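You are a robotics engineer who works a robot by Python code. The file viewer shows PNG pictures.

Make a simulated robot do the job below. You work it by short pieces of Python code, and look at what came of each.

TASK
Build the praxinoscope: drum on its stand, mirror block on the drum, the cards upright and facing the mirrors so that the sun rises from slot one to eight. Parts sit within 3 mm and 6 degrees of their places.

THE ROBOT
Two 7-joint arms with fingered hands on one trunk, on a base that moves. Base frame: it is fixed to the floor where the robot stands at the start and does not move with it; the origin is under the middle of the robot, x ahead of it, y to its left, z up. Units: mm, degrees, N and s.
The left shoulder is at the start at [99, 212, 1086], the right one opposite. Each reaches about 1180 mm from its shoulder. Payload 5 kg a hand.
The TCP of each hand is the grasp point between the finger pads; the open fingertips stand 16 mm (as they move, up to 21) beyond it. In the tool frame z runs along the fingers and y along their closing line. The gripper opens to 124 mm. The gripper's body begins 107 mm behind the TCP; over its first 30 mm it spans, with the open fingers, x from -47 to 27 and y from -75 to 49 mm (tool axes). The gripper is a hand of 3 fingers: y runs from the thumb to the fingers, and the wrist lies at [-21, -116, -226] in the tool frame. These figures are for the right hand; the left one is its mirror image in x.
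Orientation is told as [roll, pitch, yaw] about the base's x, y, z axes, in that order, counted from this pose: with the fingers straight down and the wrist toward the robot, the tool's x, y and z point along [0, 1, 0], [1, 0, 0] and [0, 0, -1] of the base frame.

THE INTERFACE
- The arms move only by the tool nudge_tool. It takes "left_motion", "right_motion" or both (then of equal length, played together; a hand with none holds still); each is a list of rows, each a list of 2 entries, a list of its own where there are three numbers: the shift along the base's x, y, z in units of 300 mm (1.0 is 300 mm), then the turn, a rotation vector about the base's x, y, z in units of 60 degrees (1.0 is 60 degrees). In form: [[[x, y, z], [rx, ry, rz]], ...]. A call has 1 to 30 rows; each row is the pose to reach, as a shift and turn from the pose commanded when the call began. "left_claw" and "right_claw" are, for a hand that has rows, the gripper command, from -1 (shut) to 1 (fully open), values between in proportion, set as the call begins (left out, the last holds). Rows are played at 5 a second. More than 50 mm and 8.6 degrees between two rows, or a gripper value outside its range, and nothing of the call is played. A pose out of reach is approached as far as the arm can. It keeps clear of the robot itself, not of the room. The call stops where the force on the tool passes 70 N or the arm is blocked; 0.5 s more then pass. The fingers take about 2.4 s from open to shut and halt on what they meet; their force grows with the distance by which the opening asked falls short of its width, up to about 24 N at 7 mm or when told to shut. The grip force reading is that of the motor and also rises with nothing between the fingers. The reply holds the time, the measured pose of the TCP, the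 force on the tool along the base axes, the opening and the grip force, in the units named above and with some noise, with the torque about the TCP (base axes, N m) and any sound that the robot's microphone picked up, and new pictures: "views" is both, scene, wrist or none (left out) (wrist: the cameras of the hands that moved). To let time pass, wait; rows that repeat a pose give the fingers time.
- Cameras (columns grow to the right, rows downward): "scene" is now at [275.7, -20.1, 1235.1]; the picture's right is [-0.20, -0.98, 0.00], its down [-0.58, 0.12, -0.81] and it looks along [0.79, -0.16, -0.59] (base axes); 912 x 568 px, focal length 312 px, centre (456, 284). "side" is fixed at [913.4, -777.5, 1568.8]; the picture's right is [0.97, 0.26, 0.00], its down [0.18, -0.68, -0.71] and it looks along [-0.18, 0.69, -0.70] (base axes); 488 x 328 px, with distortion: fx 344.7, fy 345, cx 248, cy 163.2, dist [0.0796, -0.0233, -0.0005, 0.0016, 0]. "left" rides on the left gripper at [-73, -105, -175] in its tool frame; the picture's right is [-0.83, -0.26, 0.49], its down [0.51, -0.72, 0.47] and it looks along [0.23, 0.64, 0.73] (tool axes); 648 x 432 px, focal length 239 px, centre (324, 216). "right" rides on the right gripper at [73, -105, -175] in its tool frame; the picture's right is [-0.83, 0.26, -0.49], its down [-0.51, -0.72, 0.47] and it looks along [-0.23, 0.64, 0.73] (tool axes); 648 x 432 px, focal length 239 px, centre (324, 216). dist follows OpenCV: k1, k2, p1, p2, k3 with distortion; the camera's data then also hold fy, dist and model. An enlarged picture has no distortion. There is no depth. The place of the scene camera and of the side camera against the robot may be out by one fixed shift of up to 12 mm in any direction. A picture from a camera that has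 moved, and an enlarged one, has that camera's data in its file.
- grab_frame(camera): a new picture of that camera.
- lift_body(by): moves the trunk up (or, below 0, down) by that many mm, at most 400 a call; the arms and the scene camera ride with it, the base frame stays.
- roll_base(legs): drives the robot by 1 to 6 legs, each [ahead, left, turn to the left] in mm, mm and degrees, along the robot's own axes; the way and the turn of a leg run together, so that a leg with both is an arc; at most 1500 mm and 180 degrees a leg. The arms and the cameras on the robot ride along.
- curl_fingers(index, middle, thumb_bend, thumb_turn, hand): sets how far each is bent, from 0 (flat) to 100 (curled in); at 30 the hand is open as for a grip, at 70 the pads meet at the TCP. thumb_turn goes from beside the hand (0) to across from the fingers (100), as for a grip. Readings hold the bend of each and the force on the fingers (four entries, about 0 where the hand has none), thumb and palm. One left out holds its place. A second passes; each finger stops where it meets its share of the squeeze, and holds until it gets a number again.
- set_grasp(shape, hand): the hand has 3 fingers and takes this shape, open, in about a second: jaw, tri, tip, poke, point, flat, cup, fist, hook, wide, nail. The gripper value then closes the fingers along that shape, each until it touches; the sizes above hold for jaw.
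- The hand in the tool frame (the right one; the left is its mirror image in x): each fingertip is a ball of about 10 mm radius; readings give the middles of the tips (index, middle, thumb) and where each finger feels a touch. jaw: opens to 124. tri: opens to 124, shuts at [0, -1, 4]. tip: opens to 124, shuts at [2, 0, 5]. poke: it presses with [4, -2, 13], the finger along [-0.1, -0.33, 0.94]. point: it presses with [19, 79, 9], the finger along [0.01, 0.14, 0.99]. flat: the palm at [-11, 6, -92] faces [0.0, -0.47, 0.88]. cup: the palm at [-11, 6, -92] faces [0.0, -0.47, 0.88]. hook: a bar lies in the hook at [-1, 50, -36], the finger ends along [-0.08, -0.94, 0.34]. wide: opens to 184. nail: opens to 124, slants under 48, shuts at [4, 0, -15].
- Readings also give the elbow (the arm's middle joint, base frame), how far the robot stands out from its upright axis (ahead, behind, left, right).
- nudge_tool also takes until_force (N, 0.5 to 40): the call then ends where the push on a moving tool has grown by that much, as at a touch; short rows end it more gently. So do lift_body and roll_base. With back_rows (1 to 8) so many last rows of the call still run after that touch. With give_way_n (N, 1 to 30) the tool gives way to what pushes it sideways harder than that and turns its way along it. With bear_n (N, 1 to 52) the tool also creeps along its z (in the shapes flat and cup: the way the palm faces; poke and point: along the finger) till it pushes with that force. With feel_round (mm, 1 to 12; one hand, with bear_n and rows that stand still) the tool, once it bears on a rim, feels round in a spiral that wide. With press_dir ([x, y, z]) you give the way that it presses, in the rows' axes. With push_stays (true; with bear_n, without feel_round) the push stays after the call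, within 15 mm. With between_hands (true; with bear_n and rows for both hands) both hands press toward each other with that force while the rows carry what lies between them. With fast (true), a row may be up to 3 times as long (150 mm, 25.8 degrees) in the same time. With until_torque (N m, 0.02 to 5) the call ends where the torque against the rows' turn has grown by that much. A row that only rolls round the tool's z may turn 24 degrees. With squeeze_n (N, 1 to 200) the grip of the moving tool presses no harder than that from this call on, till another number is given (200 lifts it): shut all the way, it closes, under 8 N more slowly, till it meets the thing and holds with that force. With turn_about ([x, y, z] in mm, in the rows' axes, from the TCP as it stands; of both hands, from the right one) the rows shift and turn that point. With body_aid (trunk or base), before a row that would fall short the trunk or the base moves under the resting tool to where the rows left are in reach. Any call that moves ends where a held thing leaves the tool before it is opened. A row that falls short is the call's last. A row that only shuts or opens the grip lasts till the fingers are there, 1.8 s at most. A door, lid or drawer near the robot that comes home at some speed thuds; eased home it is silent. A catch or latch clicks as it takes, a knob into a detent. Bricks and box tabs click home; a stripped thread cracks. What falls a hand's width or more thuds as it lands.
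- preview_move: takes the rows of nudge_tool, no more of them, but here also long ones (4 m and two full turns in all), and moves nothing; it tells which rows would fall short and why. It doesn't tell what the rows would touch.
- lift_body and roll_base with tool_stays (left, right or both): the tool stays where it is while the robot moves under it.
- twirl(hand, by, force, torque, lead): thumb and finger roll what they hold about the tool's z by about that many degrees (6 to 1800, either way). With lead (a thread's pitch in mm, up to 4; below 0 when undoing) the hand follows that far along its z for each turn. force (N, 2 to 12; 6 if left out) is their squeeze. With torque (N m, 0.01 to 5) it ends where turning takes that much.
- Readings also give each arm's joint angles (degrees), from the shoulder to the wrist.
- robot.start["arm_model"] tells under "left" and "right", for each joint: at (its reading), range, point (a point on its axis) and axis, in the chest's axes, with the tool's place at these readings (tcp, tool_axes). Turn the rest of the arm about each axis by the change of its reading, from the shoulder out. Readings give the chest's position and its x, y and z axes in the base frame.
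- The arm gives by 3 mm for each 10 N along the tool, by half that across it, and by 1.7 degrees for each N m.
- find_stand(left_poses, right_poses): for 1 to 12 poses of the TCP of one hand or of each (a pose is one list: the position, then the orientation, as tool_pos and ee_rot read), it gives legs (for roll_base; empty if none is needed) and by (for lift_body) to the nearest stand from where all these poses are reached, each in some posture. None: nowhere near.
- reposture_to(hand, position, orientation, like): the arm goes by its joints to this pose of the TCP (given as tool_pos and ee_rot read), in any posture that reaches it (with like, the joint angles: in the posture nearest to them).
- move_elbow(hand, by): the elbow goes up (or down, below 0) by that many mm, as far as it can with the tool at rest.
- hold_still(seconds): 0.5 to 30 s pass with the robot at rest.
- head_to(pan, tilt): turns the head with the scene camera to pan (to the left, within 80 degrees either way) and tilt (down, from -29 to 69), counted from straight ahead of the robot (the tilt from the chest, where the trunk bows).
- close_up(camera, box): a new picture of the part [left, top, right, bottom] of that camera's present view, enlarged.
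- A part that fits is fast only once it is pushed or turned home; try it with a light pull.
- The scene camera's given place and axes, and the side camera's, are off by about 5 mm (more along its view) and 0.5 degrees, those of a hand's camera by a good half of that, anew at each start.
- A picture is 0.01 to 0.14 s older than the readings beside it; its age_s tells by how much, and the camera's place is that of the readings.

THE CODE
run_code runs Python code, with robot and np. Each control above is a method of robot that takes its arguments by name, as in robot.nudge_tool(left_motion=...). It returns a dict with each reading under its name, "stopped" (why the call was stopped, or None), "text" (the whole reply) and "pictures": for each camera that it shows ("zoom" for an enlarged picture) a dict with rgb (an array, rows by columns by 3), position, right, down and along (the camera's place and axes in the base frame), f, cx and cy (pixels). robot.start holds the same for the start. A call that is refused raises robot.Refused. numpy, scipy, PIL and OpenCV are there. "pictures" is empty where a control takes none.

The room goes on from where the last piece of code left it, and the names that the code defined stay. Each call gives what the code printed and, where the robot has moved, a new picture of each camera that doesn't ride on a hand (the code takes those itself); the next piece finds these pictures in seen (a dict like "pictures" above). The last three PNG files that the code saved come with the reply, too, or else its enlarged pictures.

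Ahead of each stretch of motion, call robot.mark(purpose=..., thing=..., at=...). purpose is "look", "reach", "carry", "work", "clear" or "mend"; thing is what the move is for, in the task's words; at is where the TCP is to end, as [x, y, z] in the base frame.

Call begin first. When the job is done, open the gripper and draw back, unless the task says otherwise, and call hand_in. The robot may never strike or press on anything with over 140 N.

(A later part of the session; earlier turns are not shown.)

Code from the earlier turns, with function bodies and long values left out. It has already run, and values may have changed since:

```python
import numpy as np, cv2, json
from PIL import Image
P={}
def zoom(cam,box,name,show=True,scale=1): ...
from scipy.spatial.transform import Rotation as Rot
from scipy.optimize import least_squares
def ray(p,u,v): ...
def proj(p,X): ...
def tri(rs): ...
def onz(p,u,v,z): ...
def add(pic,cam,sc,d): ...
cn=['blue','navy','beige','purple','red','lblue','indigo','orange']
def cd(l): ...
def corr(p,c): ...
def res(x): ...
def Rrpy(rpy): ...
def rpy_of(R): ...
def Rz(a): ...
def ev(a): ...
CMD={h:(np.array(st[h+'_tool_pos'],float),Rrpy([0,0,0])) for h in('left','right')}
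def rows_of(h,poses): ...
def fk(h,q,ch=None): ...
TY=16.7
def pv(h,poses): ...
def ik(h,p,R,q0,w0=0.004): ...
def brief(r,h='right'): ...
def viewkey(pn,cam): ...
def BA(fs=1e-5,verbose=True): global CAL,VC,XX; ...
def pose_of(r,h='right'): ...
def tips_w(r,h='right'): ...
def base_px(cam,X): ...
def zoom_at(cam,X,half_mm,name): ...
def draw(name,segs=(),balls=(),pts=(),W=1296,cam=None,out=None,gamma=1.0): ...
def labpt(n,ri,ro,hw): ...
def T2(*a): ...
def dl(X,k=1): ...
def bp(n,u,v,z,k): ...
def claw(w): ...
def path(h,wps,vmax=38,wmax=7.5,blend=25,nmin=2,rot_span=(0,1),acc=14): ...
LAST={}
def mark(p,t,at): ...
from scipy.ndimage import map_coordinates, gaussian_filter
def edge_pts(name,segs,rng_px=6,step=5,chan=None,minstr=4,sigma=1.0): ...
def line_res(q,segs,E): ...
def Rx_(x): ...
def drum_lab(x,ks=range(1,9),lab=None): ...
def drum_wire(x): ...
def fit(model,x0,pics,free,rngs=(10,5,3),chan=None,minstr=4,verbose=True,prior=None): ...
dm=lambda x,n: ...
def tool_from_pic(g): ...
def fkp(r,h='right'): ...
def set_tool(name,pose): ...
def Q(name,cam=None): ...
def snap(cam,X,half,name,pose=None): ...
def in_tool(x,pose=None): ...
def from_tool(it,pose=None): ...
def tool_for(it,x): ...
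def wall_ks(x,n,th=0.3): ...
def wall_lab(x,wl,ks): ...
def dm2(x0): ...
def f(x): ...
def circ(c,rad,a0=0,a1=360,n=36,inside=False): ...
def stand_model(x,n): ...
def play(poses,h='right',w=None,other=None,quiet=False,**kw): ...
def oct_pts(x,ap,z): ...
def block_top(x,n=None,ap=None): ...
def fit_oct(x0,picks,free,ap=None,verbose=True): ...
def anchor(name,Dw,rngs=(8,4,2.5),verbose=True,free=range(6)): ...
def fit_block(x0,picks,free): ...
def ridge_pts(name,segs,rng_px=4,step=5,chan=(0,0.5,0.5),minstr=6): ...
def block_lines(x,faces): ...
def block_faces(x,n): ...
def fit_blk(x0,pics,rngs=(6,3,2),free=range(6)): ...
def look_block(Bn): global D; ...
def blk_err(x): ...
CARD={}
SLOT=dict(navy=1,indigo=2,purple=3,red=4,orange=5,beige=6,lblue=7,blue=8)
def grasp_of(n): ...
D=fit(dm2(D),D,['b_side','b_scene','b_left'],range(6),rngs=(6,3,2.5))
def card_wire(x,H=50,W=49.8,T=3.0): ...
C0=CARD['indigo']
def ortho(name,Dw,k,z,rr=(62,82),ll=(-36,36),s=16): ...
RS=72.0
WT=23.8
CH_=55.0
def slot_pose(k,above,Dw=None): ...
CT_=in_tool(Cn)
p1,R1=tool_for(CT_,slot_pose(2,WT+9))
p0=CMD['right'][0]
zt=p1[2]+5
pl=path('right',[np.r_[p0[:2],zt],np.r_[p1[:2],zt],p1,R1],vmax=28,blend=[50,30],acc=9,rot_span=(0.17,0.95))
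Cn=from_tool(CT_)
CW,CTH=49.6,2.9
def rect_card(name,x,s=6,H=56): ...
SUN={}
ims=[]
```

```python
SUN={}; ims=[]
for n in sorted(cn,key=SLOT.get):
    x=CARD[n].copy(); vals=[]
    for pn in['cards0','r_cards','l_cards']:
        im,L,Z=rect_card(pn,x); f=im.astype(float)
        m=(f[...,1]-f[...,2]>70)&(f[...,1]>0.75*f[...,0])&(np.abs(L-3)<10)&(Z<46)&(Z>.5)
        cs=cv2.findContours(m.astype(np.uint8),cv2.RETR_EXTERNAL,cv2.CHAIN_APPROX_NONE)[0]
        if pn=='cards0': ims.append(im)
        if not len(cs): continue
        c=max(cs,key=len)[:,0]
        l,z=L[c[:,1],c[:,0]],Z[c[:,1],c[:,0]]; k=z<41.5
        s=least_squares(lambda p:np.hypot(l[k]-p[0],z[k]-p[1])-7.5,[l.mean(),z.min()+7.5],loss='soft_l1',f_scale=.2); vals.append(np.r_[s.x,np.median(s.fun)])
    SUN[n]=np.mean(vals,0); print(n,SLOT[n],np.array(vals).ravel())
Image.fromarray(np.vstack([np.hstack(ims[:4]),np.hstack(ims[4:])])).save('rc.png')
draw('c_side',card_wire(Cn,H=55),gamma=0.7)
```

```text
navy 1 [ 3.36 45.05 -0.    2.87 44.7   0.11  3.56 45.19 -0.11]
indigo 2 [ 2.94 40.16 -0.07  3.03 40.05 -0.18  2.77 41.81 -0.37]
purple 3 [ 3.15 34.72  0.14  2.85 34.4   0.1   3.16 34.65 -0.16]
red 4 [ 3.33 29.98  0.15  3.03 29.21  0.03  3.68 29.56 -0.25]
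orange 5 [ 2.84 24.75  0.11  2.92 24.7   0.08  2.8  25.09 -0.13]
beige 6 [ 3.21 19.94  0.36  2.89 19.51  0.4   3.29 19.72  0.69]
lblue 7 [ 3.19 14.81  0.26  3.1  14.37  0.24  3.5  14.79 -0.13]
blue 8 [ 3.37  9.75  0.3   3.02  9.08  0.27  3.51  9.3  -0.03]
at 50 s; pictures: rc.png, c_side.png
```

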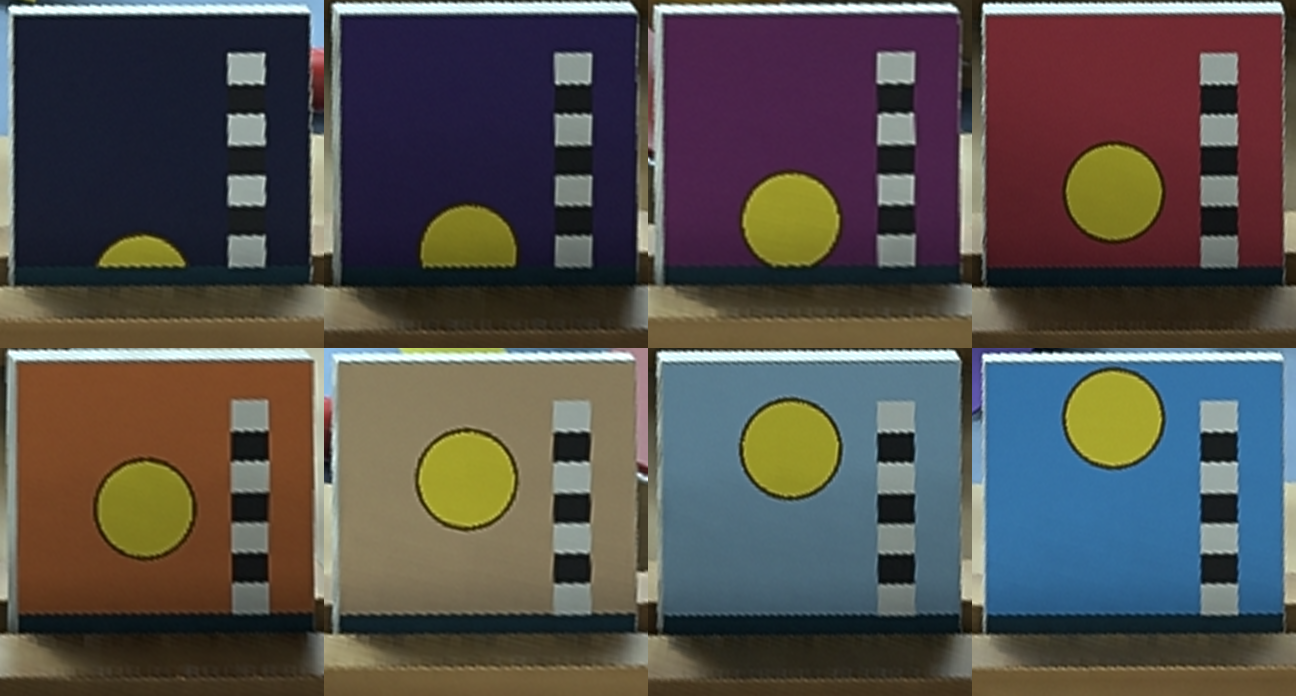

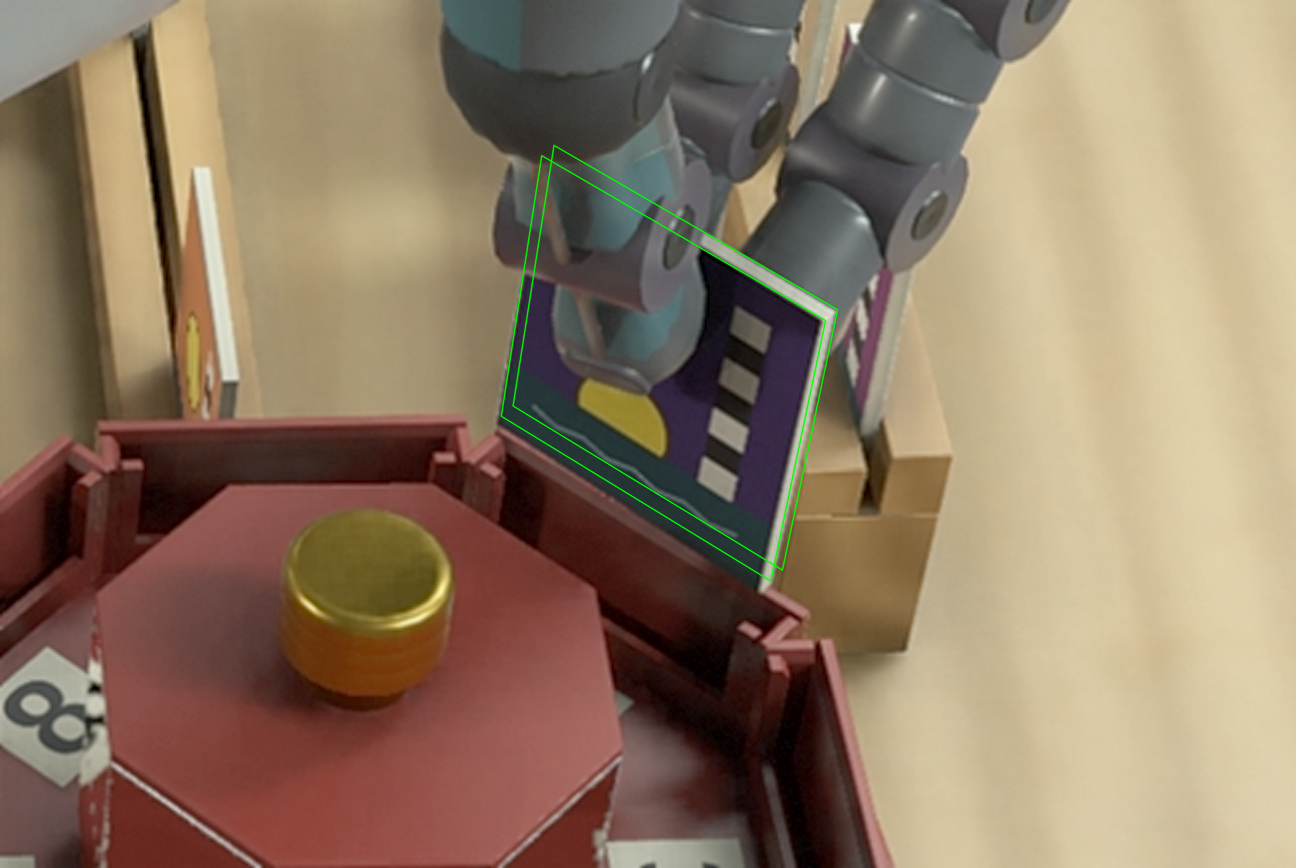

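```python
def feat(name,key):
    p=P[name]; k=('f',key)
    if k not in p:
        f=p['rgb'].astype(float)
        p[k]={'w':lambda:gaussian_filter(f.min(2),.9),'y':lambda:gaussian_filter(f[...,1]-f[...,2],.9),'c':lambda:gaussian_filter(f,(.9,.9,0))}[key]()
    return p[k]
def edge_pts2(name,segs,rng_px,step=5,minstr=3):
    q=Q(name); H,W=P[name]['rgb'].shape[:2]; out=[]
    for i,(A,B_,In,key) in enumerate(segs):
        g=feat(name,key); a,b,c=proj(q,A),proj(q,B_),proj(q,In); L=np.linalg.norm(b-a)
        if L<3.5: continue
        t=(b-a)/L; n=np.array([-t[1],t[0]]); n*=np.sign((c-a)@n)
        m=int(np.clip(L/step,1,16))
        for s_ in (np.linspace(.1,.9,m) if m>3 else (np.arange(m)+1)/(m+1)):
            c0=a+(b-a)*s_; ds=np.arange(-rng_px-1,rng_px+1.01,.25); pts=c0+np.outer(ds,n)
            if pts.min()<2 or pts[:,0].max()>W-2 or pts[:,1].max()>H-2: continue
            smp=lambda im:sum(map_coordinates(im,[pts[:,1]-.5+k*t[1],pts[:,0]-.5+k*t[0]],order=1) for k in(-1,0,1))/3
            gr=np.sqrt(sum(np.gradient(smp(g[...,j]),ds)**2 for j in range(3))) if key=='c' else np.gradient(smp(g),ds)
            gr=np.convolve(gr,np.ones(5)/5,'same'); j=int(np.argmax(gr))
            if gr[j]<minstr or j<3 or j>len(ds)-4: continue
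            w_=np.clip(gr[max(0,j-6):j+7]-gr[j]*.6,0,None); out.append((i,*(c0+n*(w_*ds[max(0,j-6):j+7]).sum()/w_.sum())))
    return out
def card_local(n,vl,H,W,T):
    """edges in the card's frame (x: away from the picture side, y: left, z: up); vl: camera in that frame"""
    c=lambda a,l,z:np.array([a*T/2,l,-z]); h=W/2; S=[]; d=np.linalg.norm(vl-[0,0,-27])
    front=vl[0]<-T/2; back=vl[0]>T/2; ff=abs(vl[0])/d
    S+=[(c(1,h,0),c(1,-h,0),c(0,0,0),'w')] if front else []
    S+=[(c(-1,h,0),c(-1,-h,0),c(0,0,0),'w')] if (back or ff>.02) else []
    for sg in(1,-1):
        if sg*vl[1]-h>0.15*d:
            S+=[(c(-1,sg*h,0),c(-1,sg*h,H),c(0,sg*h,H/2),'w')]
            if front: S+=[(c(1,sg*h,0),c(1,sg*h,H),c(0,sg*h,H/2),'w')]
            S+=[(c(-1,sg*h,H),c(1,sg*h,H),c(0,sg*h,H/2),'w')]
        elif sg*vl[1]-h<0:
            S+=[(c(-1,sg*h,0),c(-1,sg*h,H),c(-1,0,H/2),'c')] if front and ff>.05 else ([(c(1,sg*h,0),c(1,sg*h,H),c(1,0,H/2),'w')] if back else [])
            S+=[(c(-1,sg*h,0),c(1,sg*h,0),c(0,0,0),'w')]
    if back: S+=[(c(1,h,H),c(1,-h,H),c(1,0,H/2),'w')]
    if front and ff>.05: S+=[(c(-1,h,H),c(-1,-h,H),c(-1,0,H/2),'c')]
    if front and ff>.15:
        S+=[(c(-1,h,42.5),c(-1,12,42.5),c(-1,0,0),'c')]
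        zc=45.05-5.07*(SLOT[n]-1); t=np.radians(np.arange(0,361,20)); pts=[c(-1,3.1+7.6*np.cos(a),zc+7.6*np.sin(a)) for a in t]
        S+=[(pts[i],pts[i+1],c(-1,3.1,zc),'y') for i in range(18) if min(pts[i][2],pts[i+1][2])>-42]
        for j in(0,2,4,6):
            z0,z1=6.7+5.11*j,6.7+5.11*(j+1); q=[c(-1,-11,z0),c(-1,-17.3,z0),c(-1,-17.3,z1),c(-1,-11,z1)]; m=np.mean(q,0)
            S+=[(q[i],q[(i+1)%4],m,'w') for i in range(4) if i%2==0 or n not in('lblue','beige')]
    return S
def card_R(x): return Rz(x[5])@Rx_([x[3],x[4],0])
def c2e(x): return np.r_[x[:3],Rot.from_matrix(card_R(x)).as_euler('xyz',degrees=True)]
OCC=[((0,-11,4.5),(0,-22,-18),10.5),((0,-22,-18),(2,-38,-55),13),((2,-38,-55),(2,-50,-110),20),((8.5,10,4.5),(10,26,-9),9),((-16,10,4.5),(-16,26,-9),9),((10,26,-9),(13,44,-35),10),((-16,26,-9),(-16,44,-35),10),((13,44,-35),(15,45,-90),11),((-16,44,-35),(-16,45,-90),11)]
def hidden(q,X,tool):
    o=q['position']; hid=np.zeros(len(X),bool); d=X-o; L=np.linalg.norm(d,axis=1); d=d/L[:,None]
    if tool is not None:
        for a,b,rad in OCC:
            for s_ in np.linspace(0,1,7):
                c=tool[0]+tool[1]@(np.array(a)*(1-s_)+np.array(b)*s_)-o; al=d@c
                hid|=(np.linalg.norm(c-d*al[:,None],axis=1)<rad)&(al<L-1)
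    for s_ in np.arange(4,130,3.):
        Y=X-d*s_-D[:3]; rr=np.linalg.norm(Y[:,:2],axis=1)
        hid|=((rr<38)&(Y[:,2]<51)&(Y[:,2]>0))|((rr<12.5)&(Y[:,2]<73)&(Y[:,2]>0))
    return hid
def fit_card(n,x0,pics,rngs=(3.0,1.6,0.9,0.6),tool=None,dims=False,prior=(3,3,2,3,3,4),verbose=True):
    """x: top centre + xyz euler; rngs in mm"""
    x=np.r_[x0[:6],CH_,CW,CTH]; Ri=Rx_(x0[3:6]); y=np.zeros(9); Qs={p:Q(p) for p in pics}; nf=9 if dims else 6
    def pose(y): 
        R=Ri@Rot.from_rotvec(np.radians(y[3:6])).as_matrix(); return x0[:3]+Ri@y[:3],R
    def segs(y,p,vl):
        c,R=pose(y); return [(c+R@a,c+R@b,c+R@i,k) for a,b,i,k in card_local(n,vl,CH_+y[6],CW+y[7],CTH+y[8])]
    for rg in rngs:
        c,R=pose(y); VL={p:R.T@(Qs[p]['position']-c) for p in pics}; E={}
        for p in pics:
            q=Qs[p]; S=segs(y,p,VL[p]); pxmm=q['f']/((c-q['position'])@q['along']); e=np.array(edge_pts2(p,S,max(1.6,rg*pxmm)))
            if len(e):
                A=np.array([[s[0],s[1]] for s in S])[e[:,0].astype(int)]; a,b=proj(q,A[:,0]),proj(q,A[:,1])
                t=np.clip(((e[:,1:]-a)*(b-a)).sum(1)/((b-a)**2).sum(1),0,1); e=e[~hidden(q,A[:,0]+(A[:,1]-A[:,0])*t[:,None],tool)]
            E[p]=e
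        def f(v):
            z=y.copy(); z[:nf]=v
            return np.concatenate([line_res(Qs[p],segs(z,p,VL[p]),E[p]) for p in pics]+[v[:6]/np.array(prior)*.7])
        s=least_squares(f,y[:nf],loss='cauchy',f_scale=max(.6,rg*.8)); y[:nf]=s.x
    c,R=pose(y); out=np.r_[c,Rot.from_matrix(R).as_euler('xyz',degrees=True)]
    if verbose:
        rr={p:line_res(Qs[p],segs(y,p,VL[p]),E[p]) for p in pics}
        print('card',out,'dims',y[6:]+x[6:] if dims else '',{p:(len(v),round(float(np.median(np.abs(v))),2) if len(v) else None) for p,v in rr.items()})
    return out
def slot_err(x,k,verbose=True):
    a=D[5]-(k-1)*45; R=Rz(-a)@Rx_(x[3:6]); c=Rz(-a)@(x[:3]-D[:3])-[RS,0,0]
    bl,br=c+R@[0,CW/2,-CH_],c+R@[0,-CW/2,-CH_]; e=Rot.from_matrix(R).as_euler('xyz',degrees=True)
    if verbose: print(f'slot {k}: bottom (radial,lateral,height)',(bl+br)/2,'corners radial',bl[0].round(2),br[0].round(2),'top',c,'roll,lean,yaw',e)
    return (bl+br)/2,e
def card_wire(x,H=None,W=None,T=None):
    H=H or CH_; W=W or CW; T=T or CTH
    R=Rx_(x[3:6]); c=lambda a,b,z:x[:3]+R@[a*T/2,b*W/2,-z]; S=[]
    for a in(-1,1): S+=[(c(a,1,0),c(a,-1,0)),(c(a,1,H),c(a,-1,H)),(c(a,1,0),c(a,1,H)),(c(a,-1,0),c(a,-1,H))]
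    return S
snap('right',D[:3]+40*ev(62),90,'d_right')
tl=anchor('d_right',D); print('true tool',tl[0],rpy_of(tl[1])); set_tool('c_right',tl)
for cam in('side','scene','left'): fit(dm2(D),D,['c_'+cam],[0,1],rngs=(4,2.5))
x0=from_tool(CT_,tl); x0=np.r_[x0[:3]+0.7*ev(62),Rot.from_matrix(Rz(x0[5])@Rx_([0,2.3,0])).as_euler('xyz',degrees=True)]
Cn=fit_card('indigo',x0,['c_side','c_scene','c_left','c_right'],tool=tl,dims=True); slot_err(Cn,2)
for ps in(['c_right'],['c_side','c_scene'],['c_right','c_side'],['c_right','c_scene']): slot_err(fit_card('indigo',x0,ps,tool=tl),2)
for cam in('side','left','right'): draw('c_'+cam,card_wire(Cn),gamma=0.8)
```

```text
fit [ 867.24 -243.14  923.79   -0.29    0.46  107.44] {'d_right': (168, 0.11)}
true tool [ 898.49 -181.83 1006.82] [ 0.55  0.05 62.29]
fit [ 867.58 -244.22  923.18    0.13    0.11  107.36] {'c_side': (31, 0.06)}
fit [ 867.32 -244.59  923.18    0.13    0.11  107.36] {'c_scene': (183, 0.11)}
fit [ 867.47 -244.46  923.18    0.13    0.11  107.36] {'c_left': (133, 0.19)}
card [ 900.85 -181.74 1012.44   -0.1     2.41   60.65] dims [55.88 49.4   3.06] {'c_side': (112, 0.27), 'c_scene': (82, 0.28), 'c_left': (53, 0.22), 'c_right': (71, 0.46)}
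slot 2: bottom (radial,lateral,height) [-3.19 -0.65 34.31] corners radial -2.44 -3.93 top [-0.88 -0.62 89.26] roll,lean,yaw [-0.1   2.41 -1.72]
card [ 906.31 -177.56 1002.83    1.5     4.76   62.59] dims  {'c_right': (65, 0.45)}
slot 2: bottom (radial,lateral,height) [ 0.79 -2.1  24.86] corners radial 0.74 0.83 top [ 5.36 -3.52 79.65] roll,lean,yaw [1.5  4.76 0.23]
card [ 900.67 -181.63 1012.23   -0.53    2.66   60.57] dims  {'c_side': (114, 0.3), 'c_scene': (82, 0.32)}
slot 2: bottom (radial,lateral,height) [-3.43 -0.84 34.11] corners radial -2.66 -4.19 top [-0.87 -0.41 89.05] roll,lean,yaw [-0.53  2.66 -1.79]
card [ 900.85 -181.74 1012.42   -0.42    2.91   60.01] dims  {'c_right': (69, 0.55), 'c_side': (114, 0.26)}
slot 2: bottom (radial,lateral,height) [-3.68 -0.91 34.32] corners radial -2.67 -4.69 top [-0.87 -0.62 89.25] roll,lean,yaw [-0.42  2.91 -2.35]
card [ 901.25 -181.7  1012.01    0.55    3.04   60.79] dims  {'c_right': (69, 0.48), 'c_scene': (81, 0.37)}
slot 2: bottom (radial,lateral,height) [-3.56 -0.35 33.92] corners radial -2.86 -4.25 top [-0.66 -0.96 88.84] roll,lean,yaw [ 0.55  3.04 -1.57]
at 50 s; pictures: c_side.png, c_left.png, c_right.png
```

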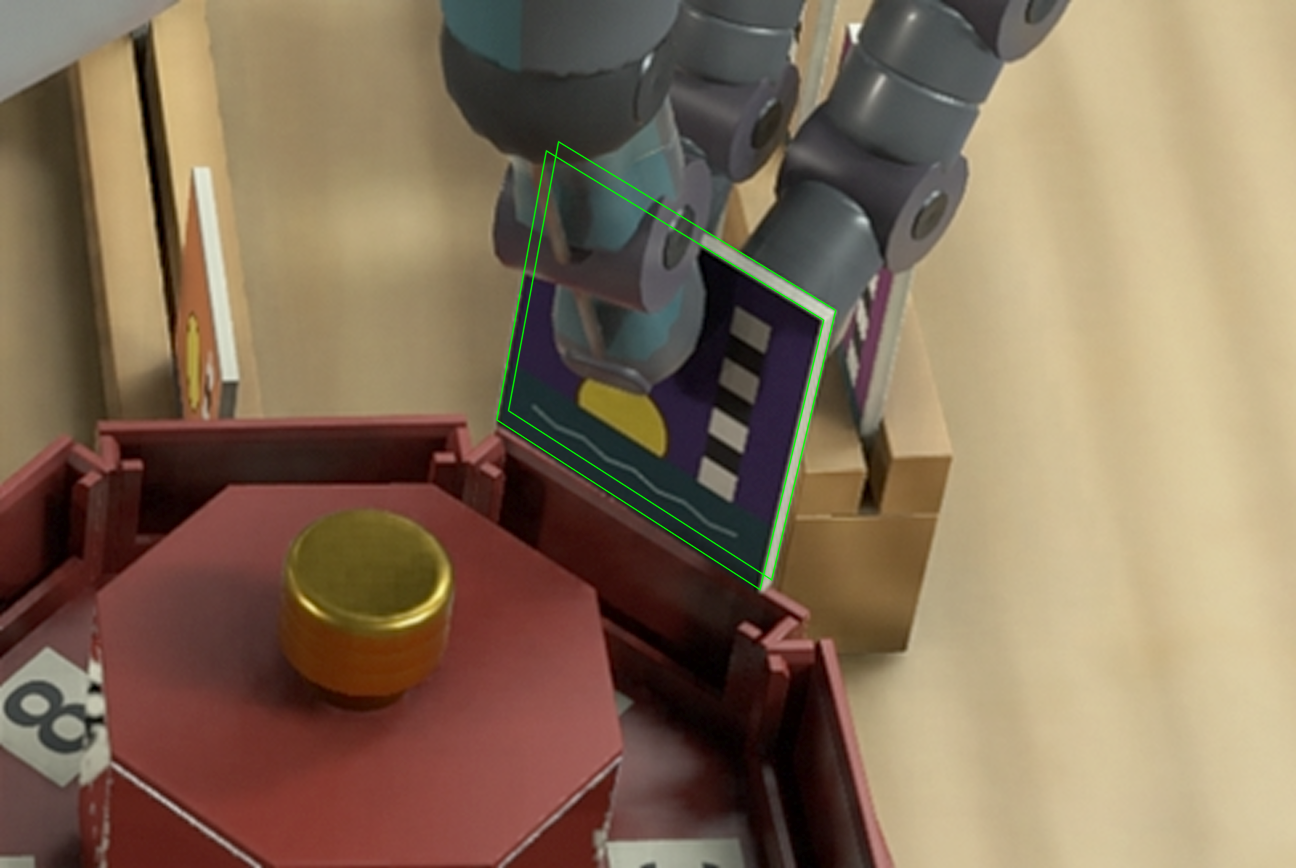

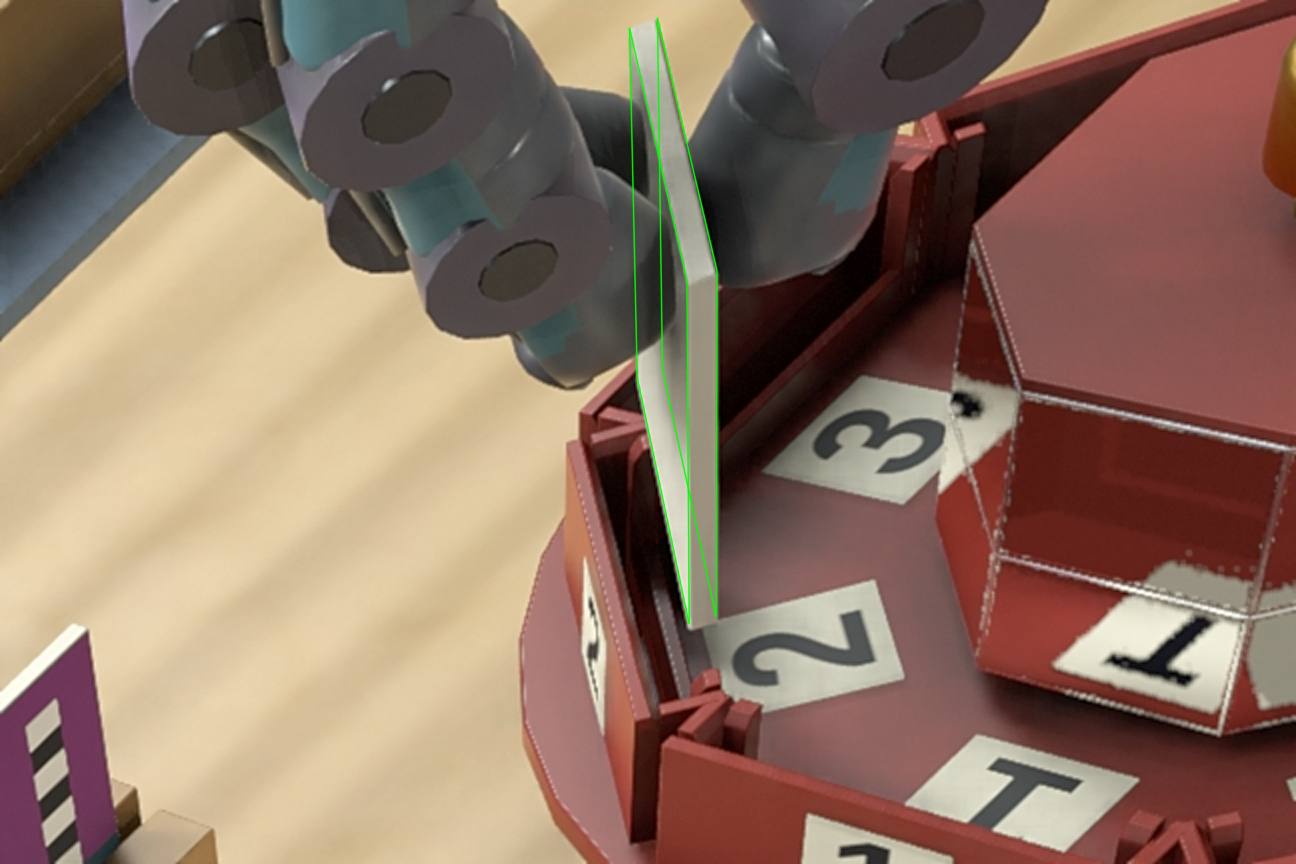

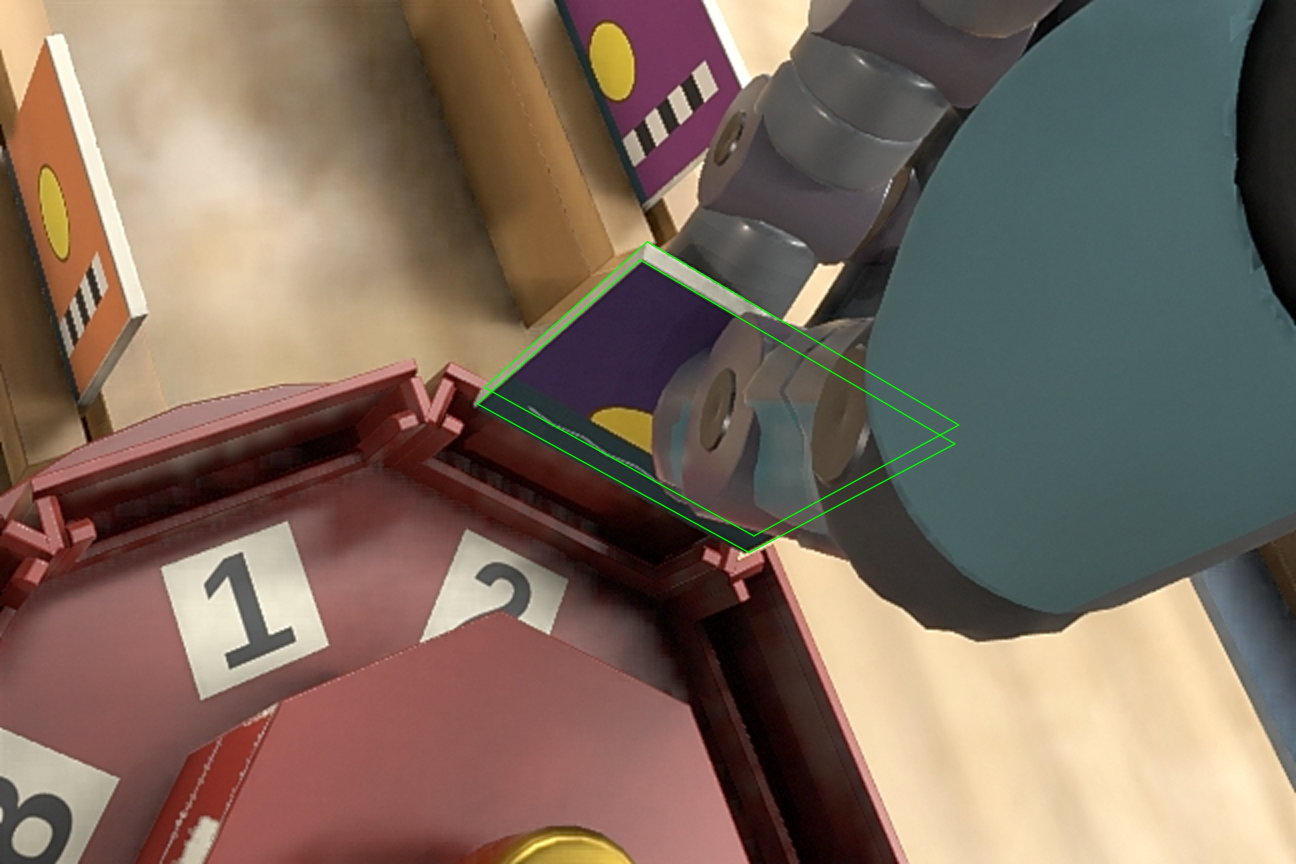

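```python
CH_,CW,CTH=56.0,49.5,3.0
USE=['side','scene','left','right']
def measure(n,k,x0,cams=None,show=(),refit=True,rngs=(2.5,1.5,0.9,0.6)):
    global D
    cams=cams or USE; fixed=[c for c in cams if c!='right']
    if refit:
        for cam in fixed: snap(cam,D[:3]+[0,0,15],80 if cam!='scene' else 60,'d_'+cam)
        d=fit(dm2(D),D,['d_'+c for c in fixed],[0,1,5],rngs=(5,3,2.5),prior=[1,1,3]); D=d
    tl=CMD['right']
    if 'right' in cams:
        snap('right',D[:3]+40*ev(D[5]-(k-1)*45),90,'d_right'); tl=anchor('d_right',D); print('true tool',tl[0],rpy_of(tl[1]))
    for cam in cams: snap(cam,x0[:3]-[0,0,32],42 if cam!='right' else 55,'c_'+cam,pose=tl)
    x=fit_card(n,x0,['c_'+c for c in cams],tool=tl,rngs=rngs); slot_err(x,k)
    for cam in show: draw('c_'+cam,card_wire(x),gamma=0.8)
    LAST['tl']=tl
    return x
def lerp_pose(a,b,u):
    rv=Rot.from_matrix(b[1]@a[1].T).as_rotvec(); return a[0]+(b[0]-a[0])*u,Rot.from_rotvec(rv*u).as_matrix()@a[1]
CT_=in_tool(Cn); print('card in true tool',in_tool(Cn,tl)[0],rpy_of(tl[1]))
tg=tool_for(CT_,slot_pose(2,WT+2.5))
r=play([lerp_pose(CMD['right'],tg,u) for u in(.35,.8,1)])
Cn=measure('indigo',2,from_tool(CT_),show=['side','left'])
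```

```text
card in true tool [-1.99  1.17 -5.64] [ 0.55  0.05 62.29]
t 50.9 stop None pos [897.0, -178.7, 1001.9] rot [-0.3, -2.2, 63.9] F [0.3, 0.0, 0.7] T [-0.02, -0.01, 0.02] w 0.1 g 13.7
  tips [[8.5, 9.2, 4.8], [-15.2, 9.1, 5.1], [0.5, -9.1, 4.3]] ff [8.0, 5.1, 0.1, 0.0, 13.1, 0.0] q [115.8, 36.2, -52.4, 73.7, 92.0, -83.2, -30.0] chest [83.9, 0.4, 1095.6]
  ! right_touch: [[7.4, 2.3, 3.9], [-14.9, 1.2, 4.0], [0.3, -0.6, 4.1]]
  fk [ 898.13 -178.79 1000.95] cmd [ 897.49 -179.02 1000.52]
fit [ 867.28 -244.5   923.18    0.13    0.11  107.32] {'d_side': (195, 0.23), 'd_scene': (182, 0.34), 'd_left': (284, 0.21)}
fit [ 867.85 -241.81  923.82   -0.43    0.88  107.41] {'d_right': (160, 0.14)}
true tool [ 898.04 -182.52 1000.1 ] [ 0.97 -2.59 63.94]
card [ 899.98 -181.1  1005.33   -0.6     0.67   62.49] dims  {'c_side': (109, 0.32), 'c_scene': (80, 0.3), 'c_left': (54, 0.3), 'c_right': (53, 0.58)}
slot 2: bottom (radial,lateral,height) [-1.31 -0.1  26.16] corners radial -1.39 -1.24 top [-0.67  0.49 82.16] roll,lean,yaw [-0.6   0.67  0.17]
at 51 s; pictures: scene, side, c_side.png, c_left.png
```

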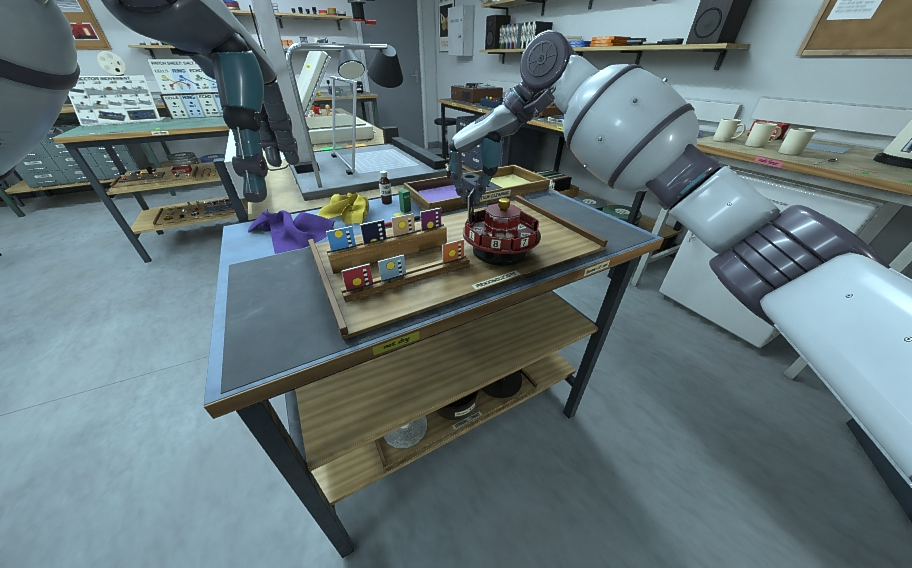

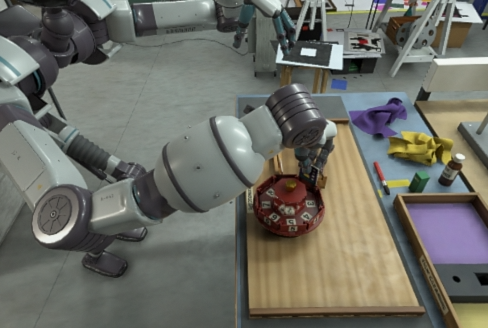

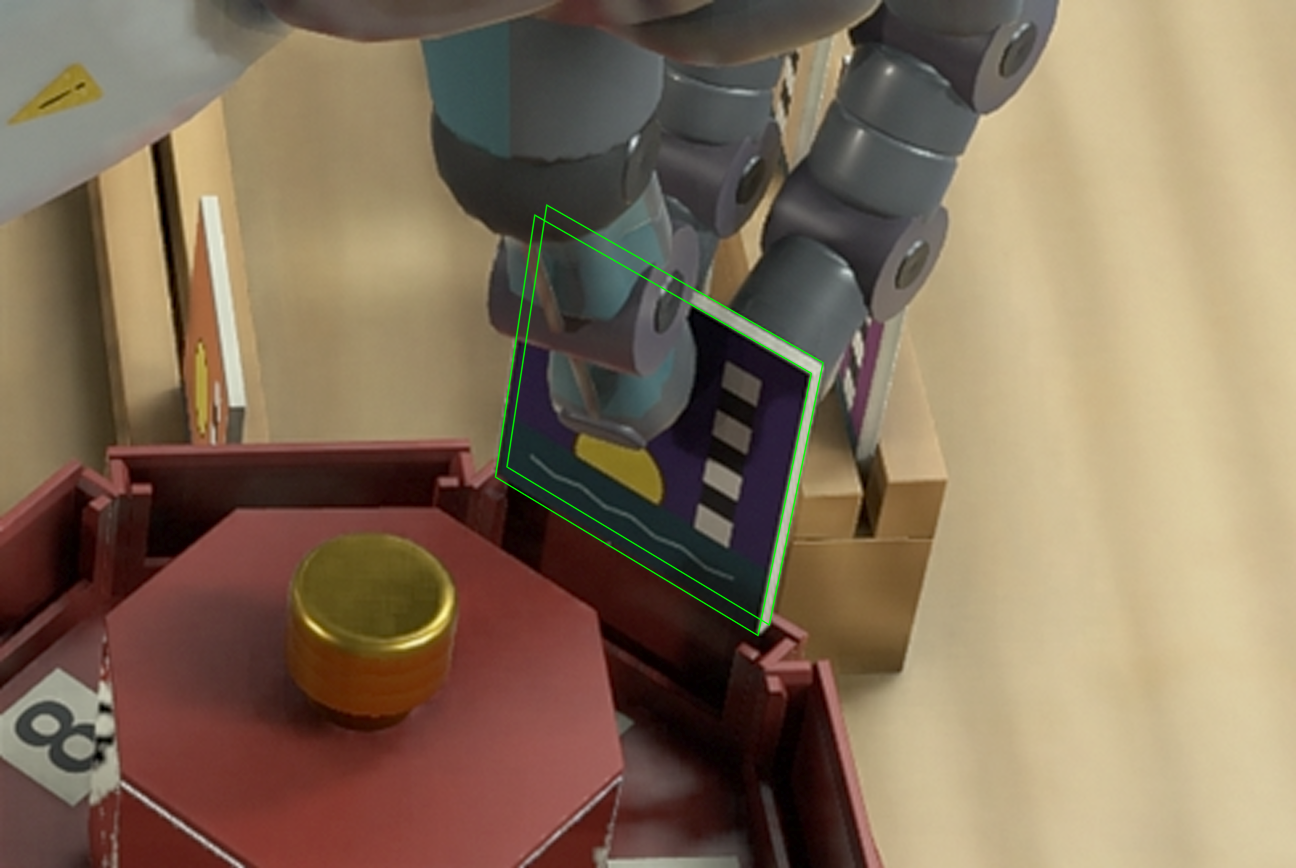

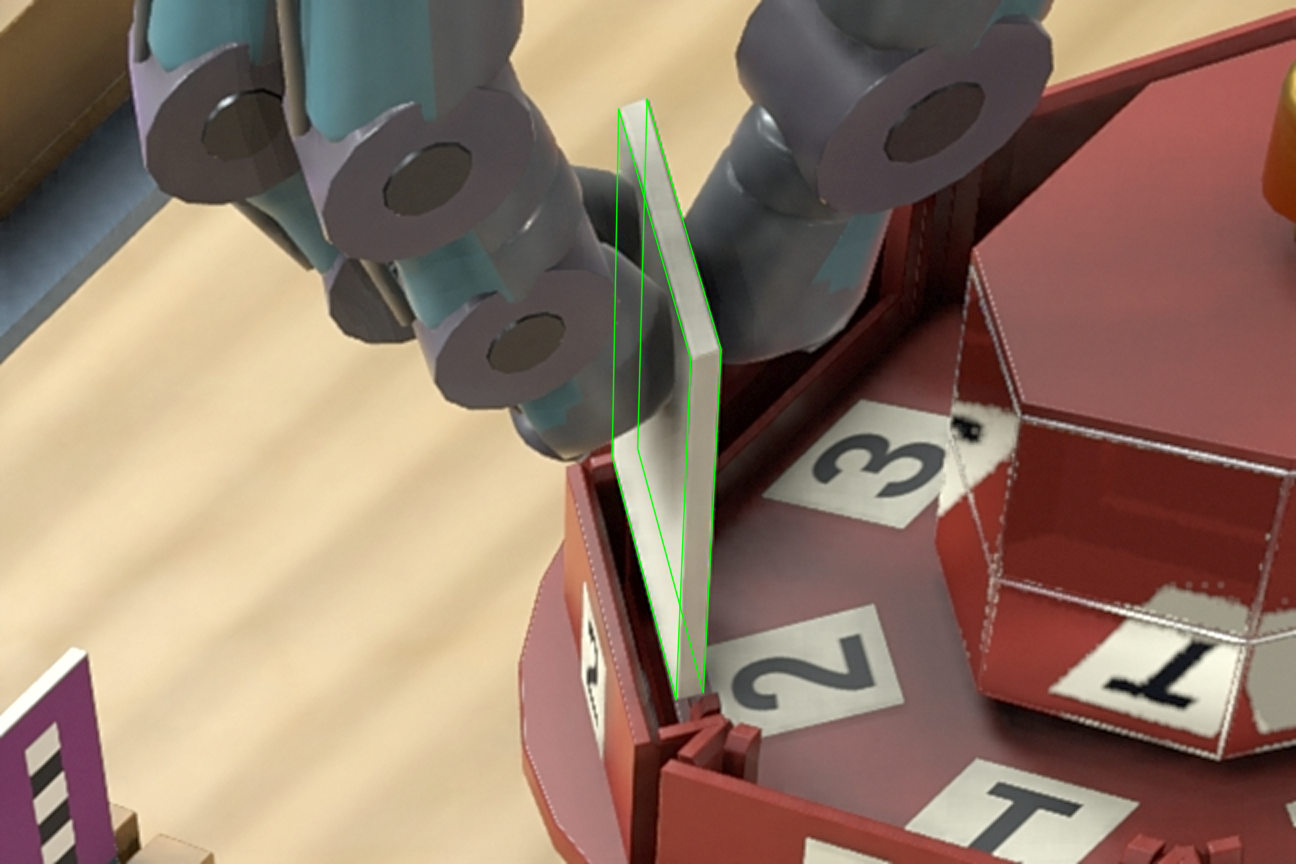

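```python
def insert(n,k,Cn,uf=3.5):
    global CT_
    CT_=in_tool(Cn); h0=slot_err(Cn,k,False)[0][2]
    hs=[max(h0-0.6,WT+1.2),WT-0.5,WT-4,15.5,11,6.5,3,0.6,-0.8]
    if h0>WT+5: hs=[WT+3.2]+hs[1:]; hs.insert(1,WT+1.3)
    r=play([tool_for(CT_,slot_pose(k,h)) for h in hs],until_force=uf)
    return r
r=insert('indigo',2,Cn)
Cn=measure('indigo',2,from_tool(CT_),cams=['side','scene','left'],show=['side','scene','left'])
```

```text
t 53.1 stop None pos [899.0, -180.1, 975.5] rot [0.4, -3.3, 63.9] F [-0.6, 0.5, 1.1] T [0.02, 0.02, 0.03] w 0.1 g 13.9
  tips [[8.5, 9.2, 4.8], [-15.2, 9.1, 5.1], [0.5, -9.1, 4.3]] ff [8.0, 5.3, 0.0, 0.0, 13.2, 0.0] q [113.2, 36.6, -51.8, 74.2, 92.0, -81.3, -30.8] chest [83.6, 0.4, 1095.7]
  ! right_touch: [[8.2, 2.6, 3.4], [-14.8, 1.0, 4.7], [-0.3, -1.0, 4.3]]
  fk [ 899.36 -178.54  974.6 ] cmd [ 898.22 -178.58  973.61]
fit [ 867.34 -244.48  923.18    0.13    0.11  107.37] {'d_side': (194, 0.22), 'd_scene': (184, 0.27), 'd_left': (273, 0.17)}
card [ 901.14 -180.13  978.52    0.29    0.2    62.12] dims  {'c_side': (73, 0.22), 'c_scene': (66, 0.29), 'c_left': (30, 0.29)}
slot 2: bottom (radial,lateral,height) [ 0.49  0.19 -0.65] corners radial 0.59 0.39 top [ 0.68 -0.1  55.35] roll,lean,yaw [ 0.29  0.2  -0.24]
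at 53 s; pictures: scene, side, c_side.png, c_scene.png, c_left.png
```

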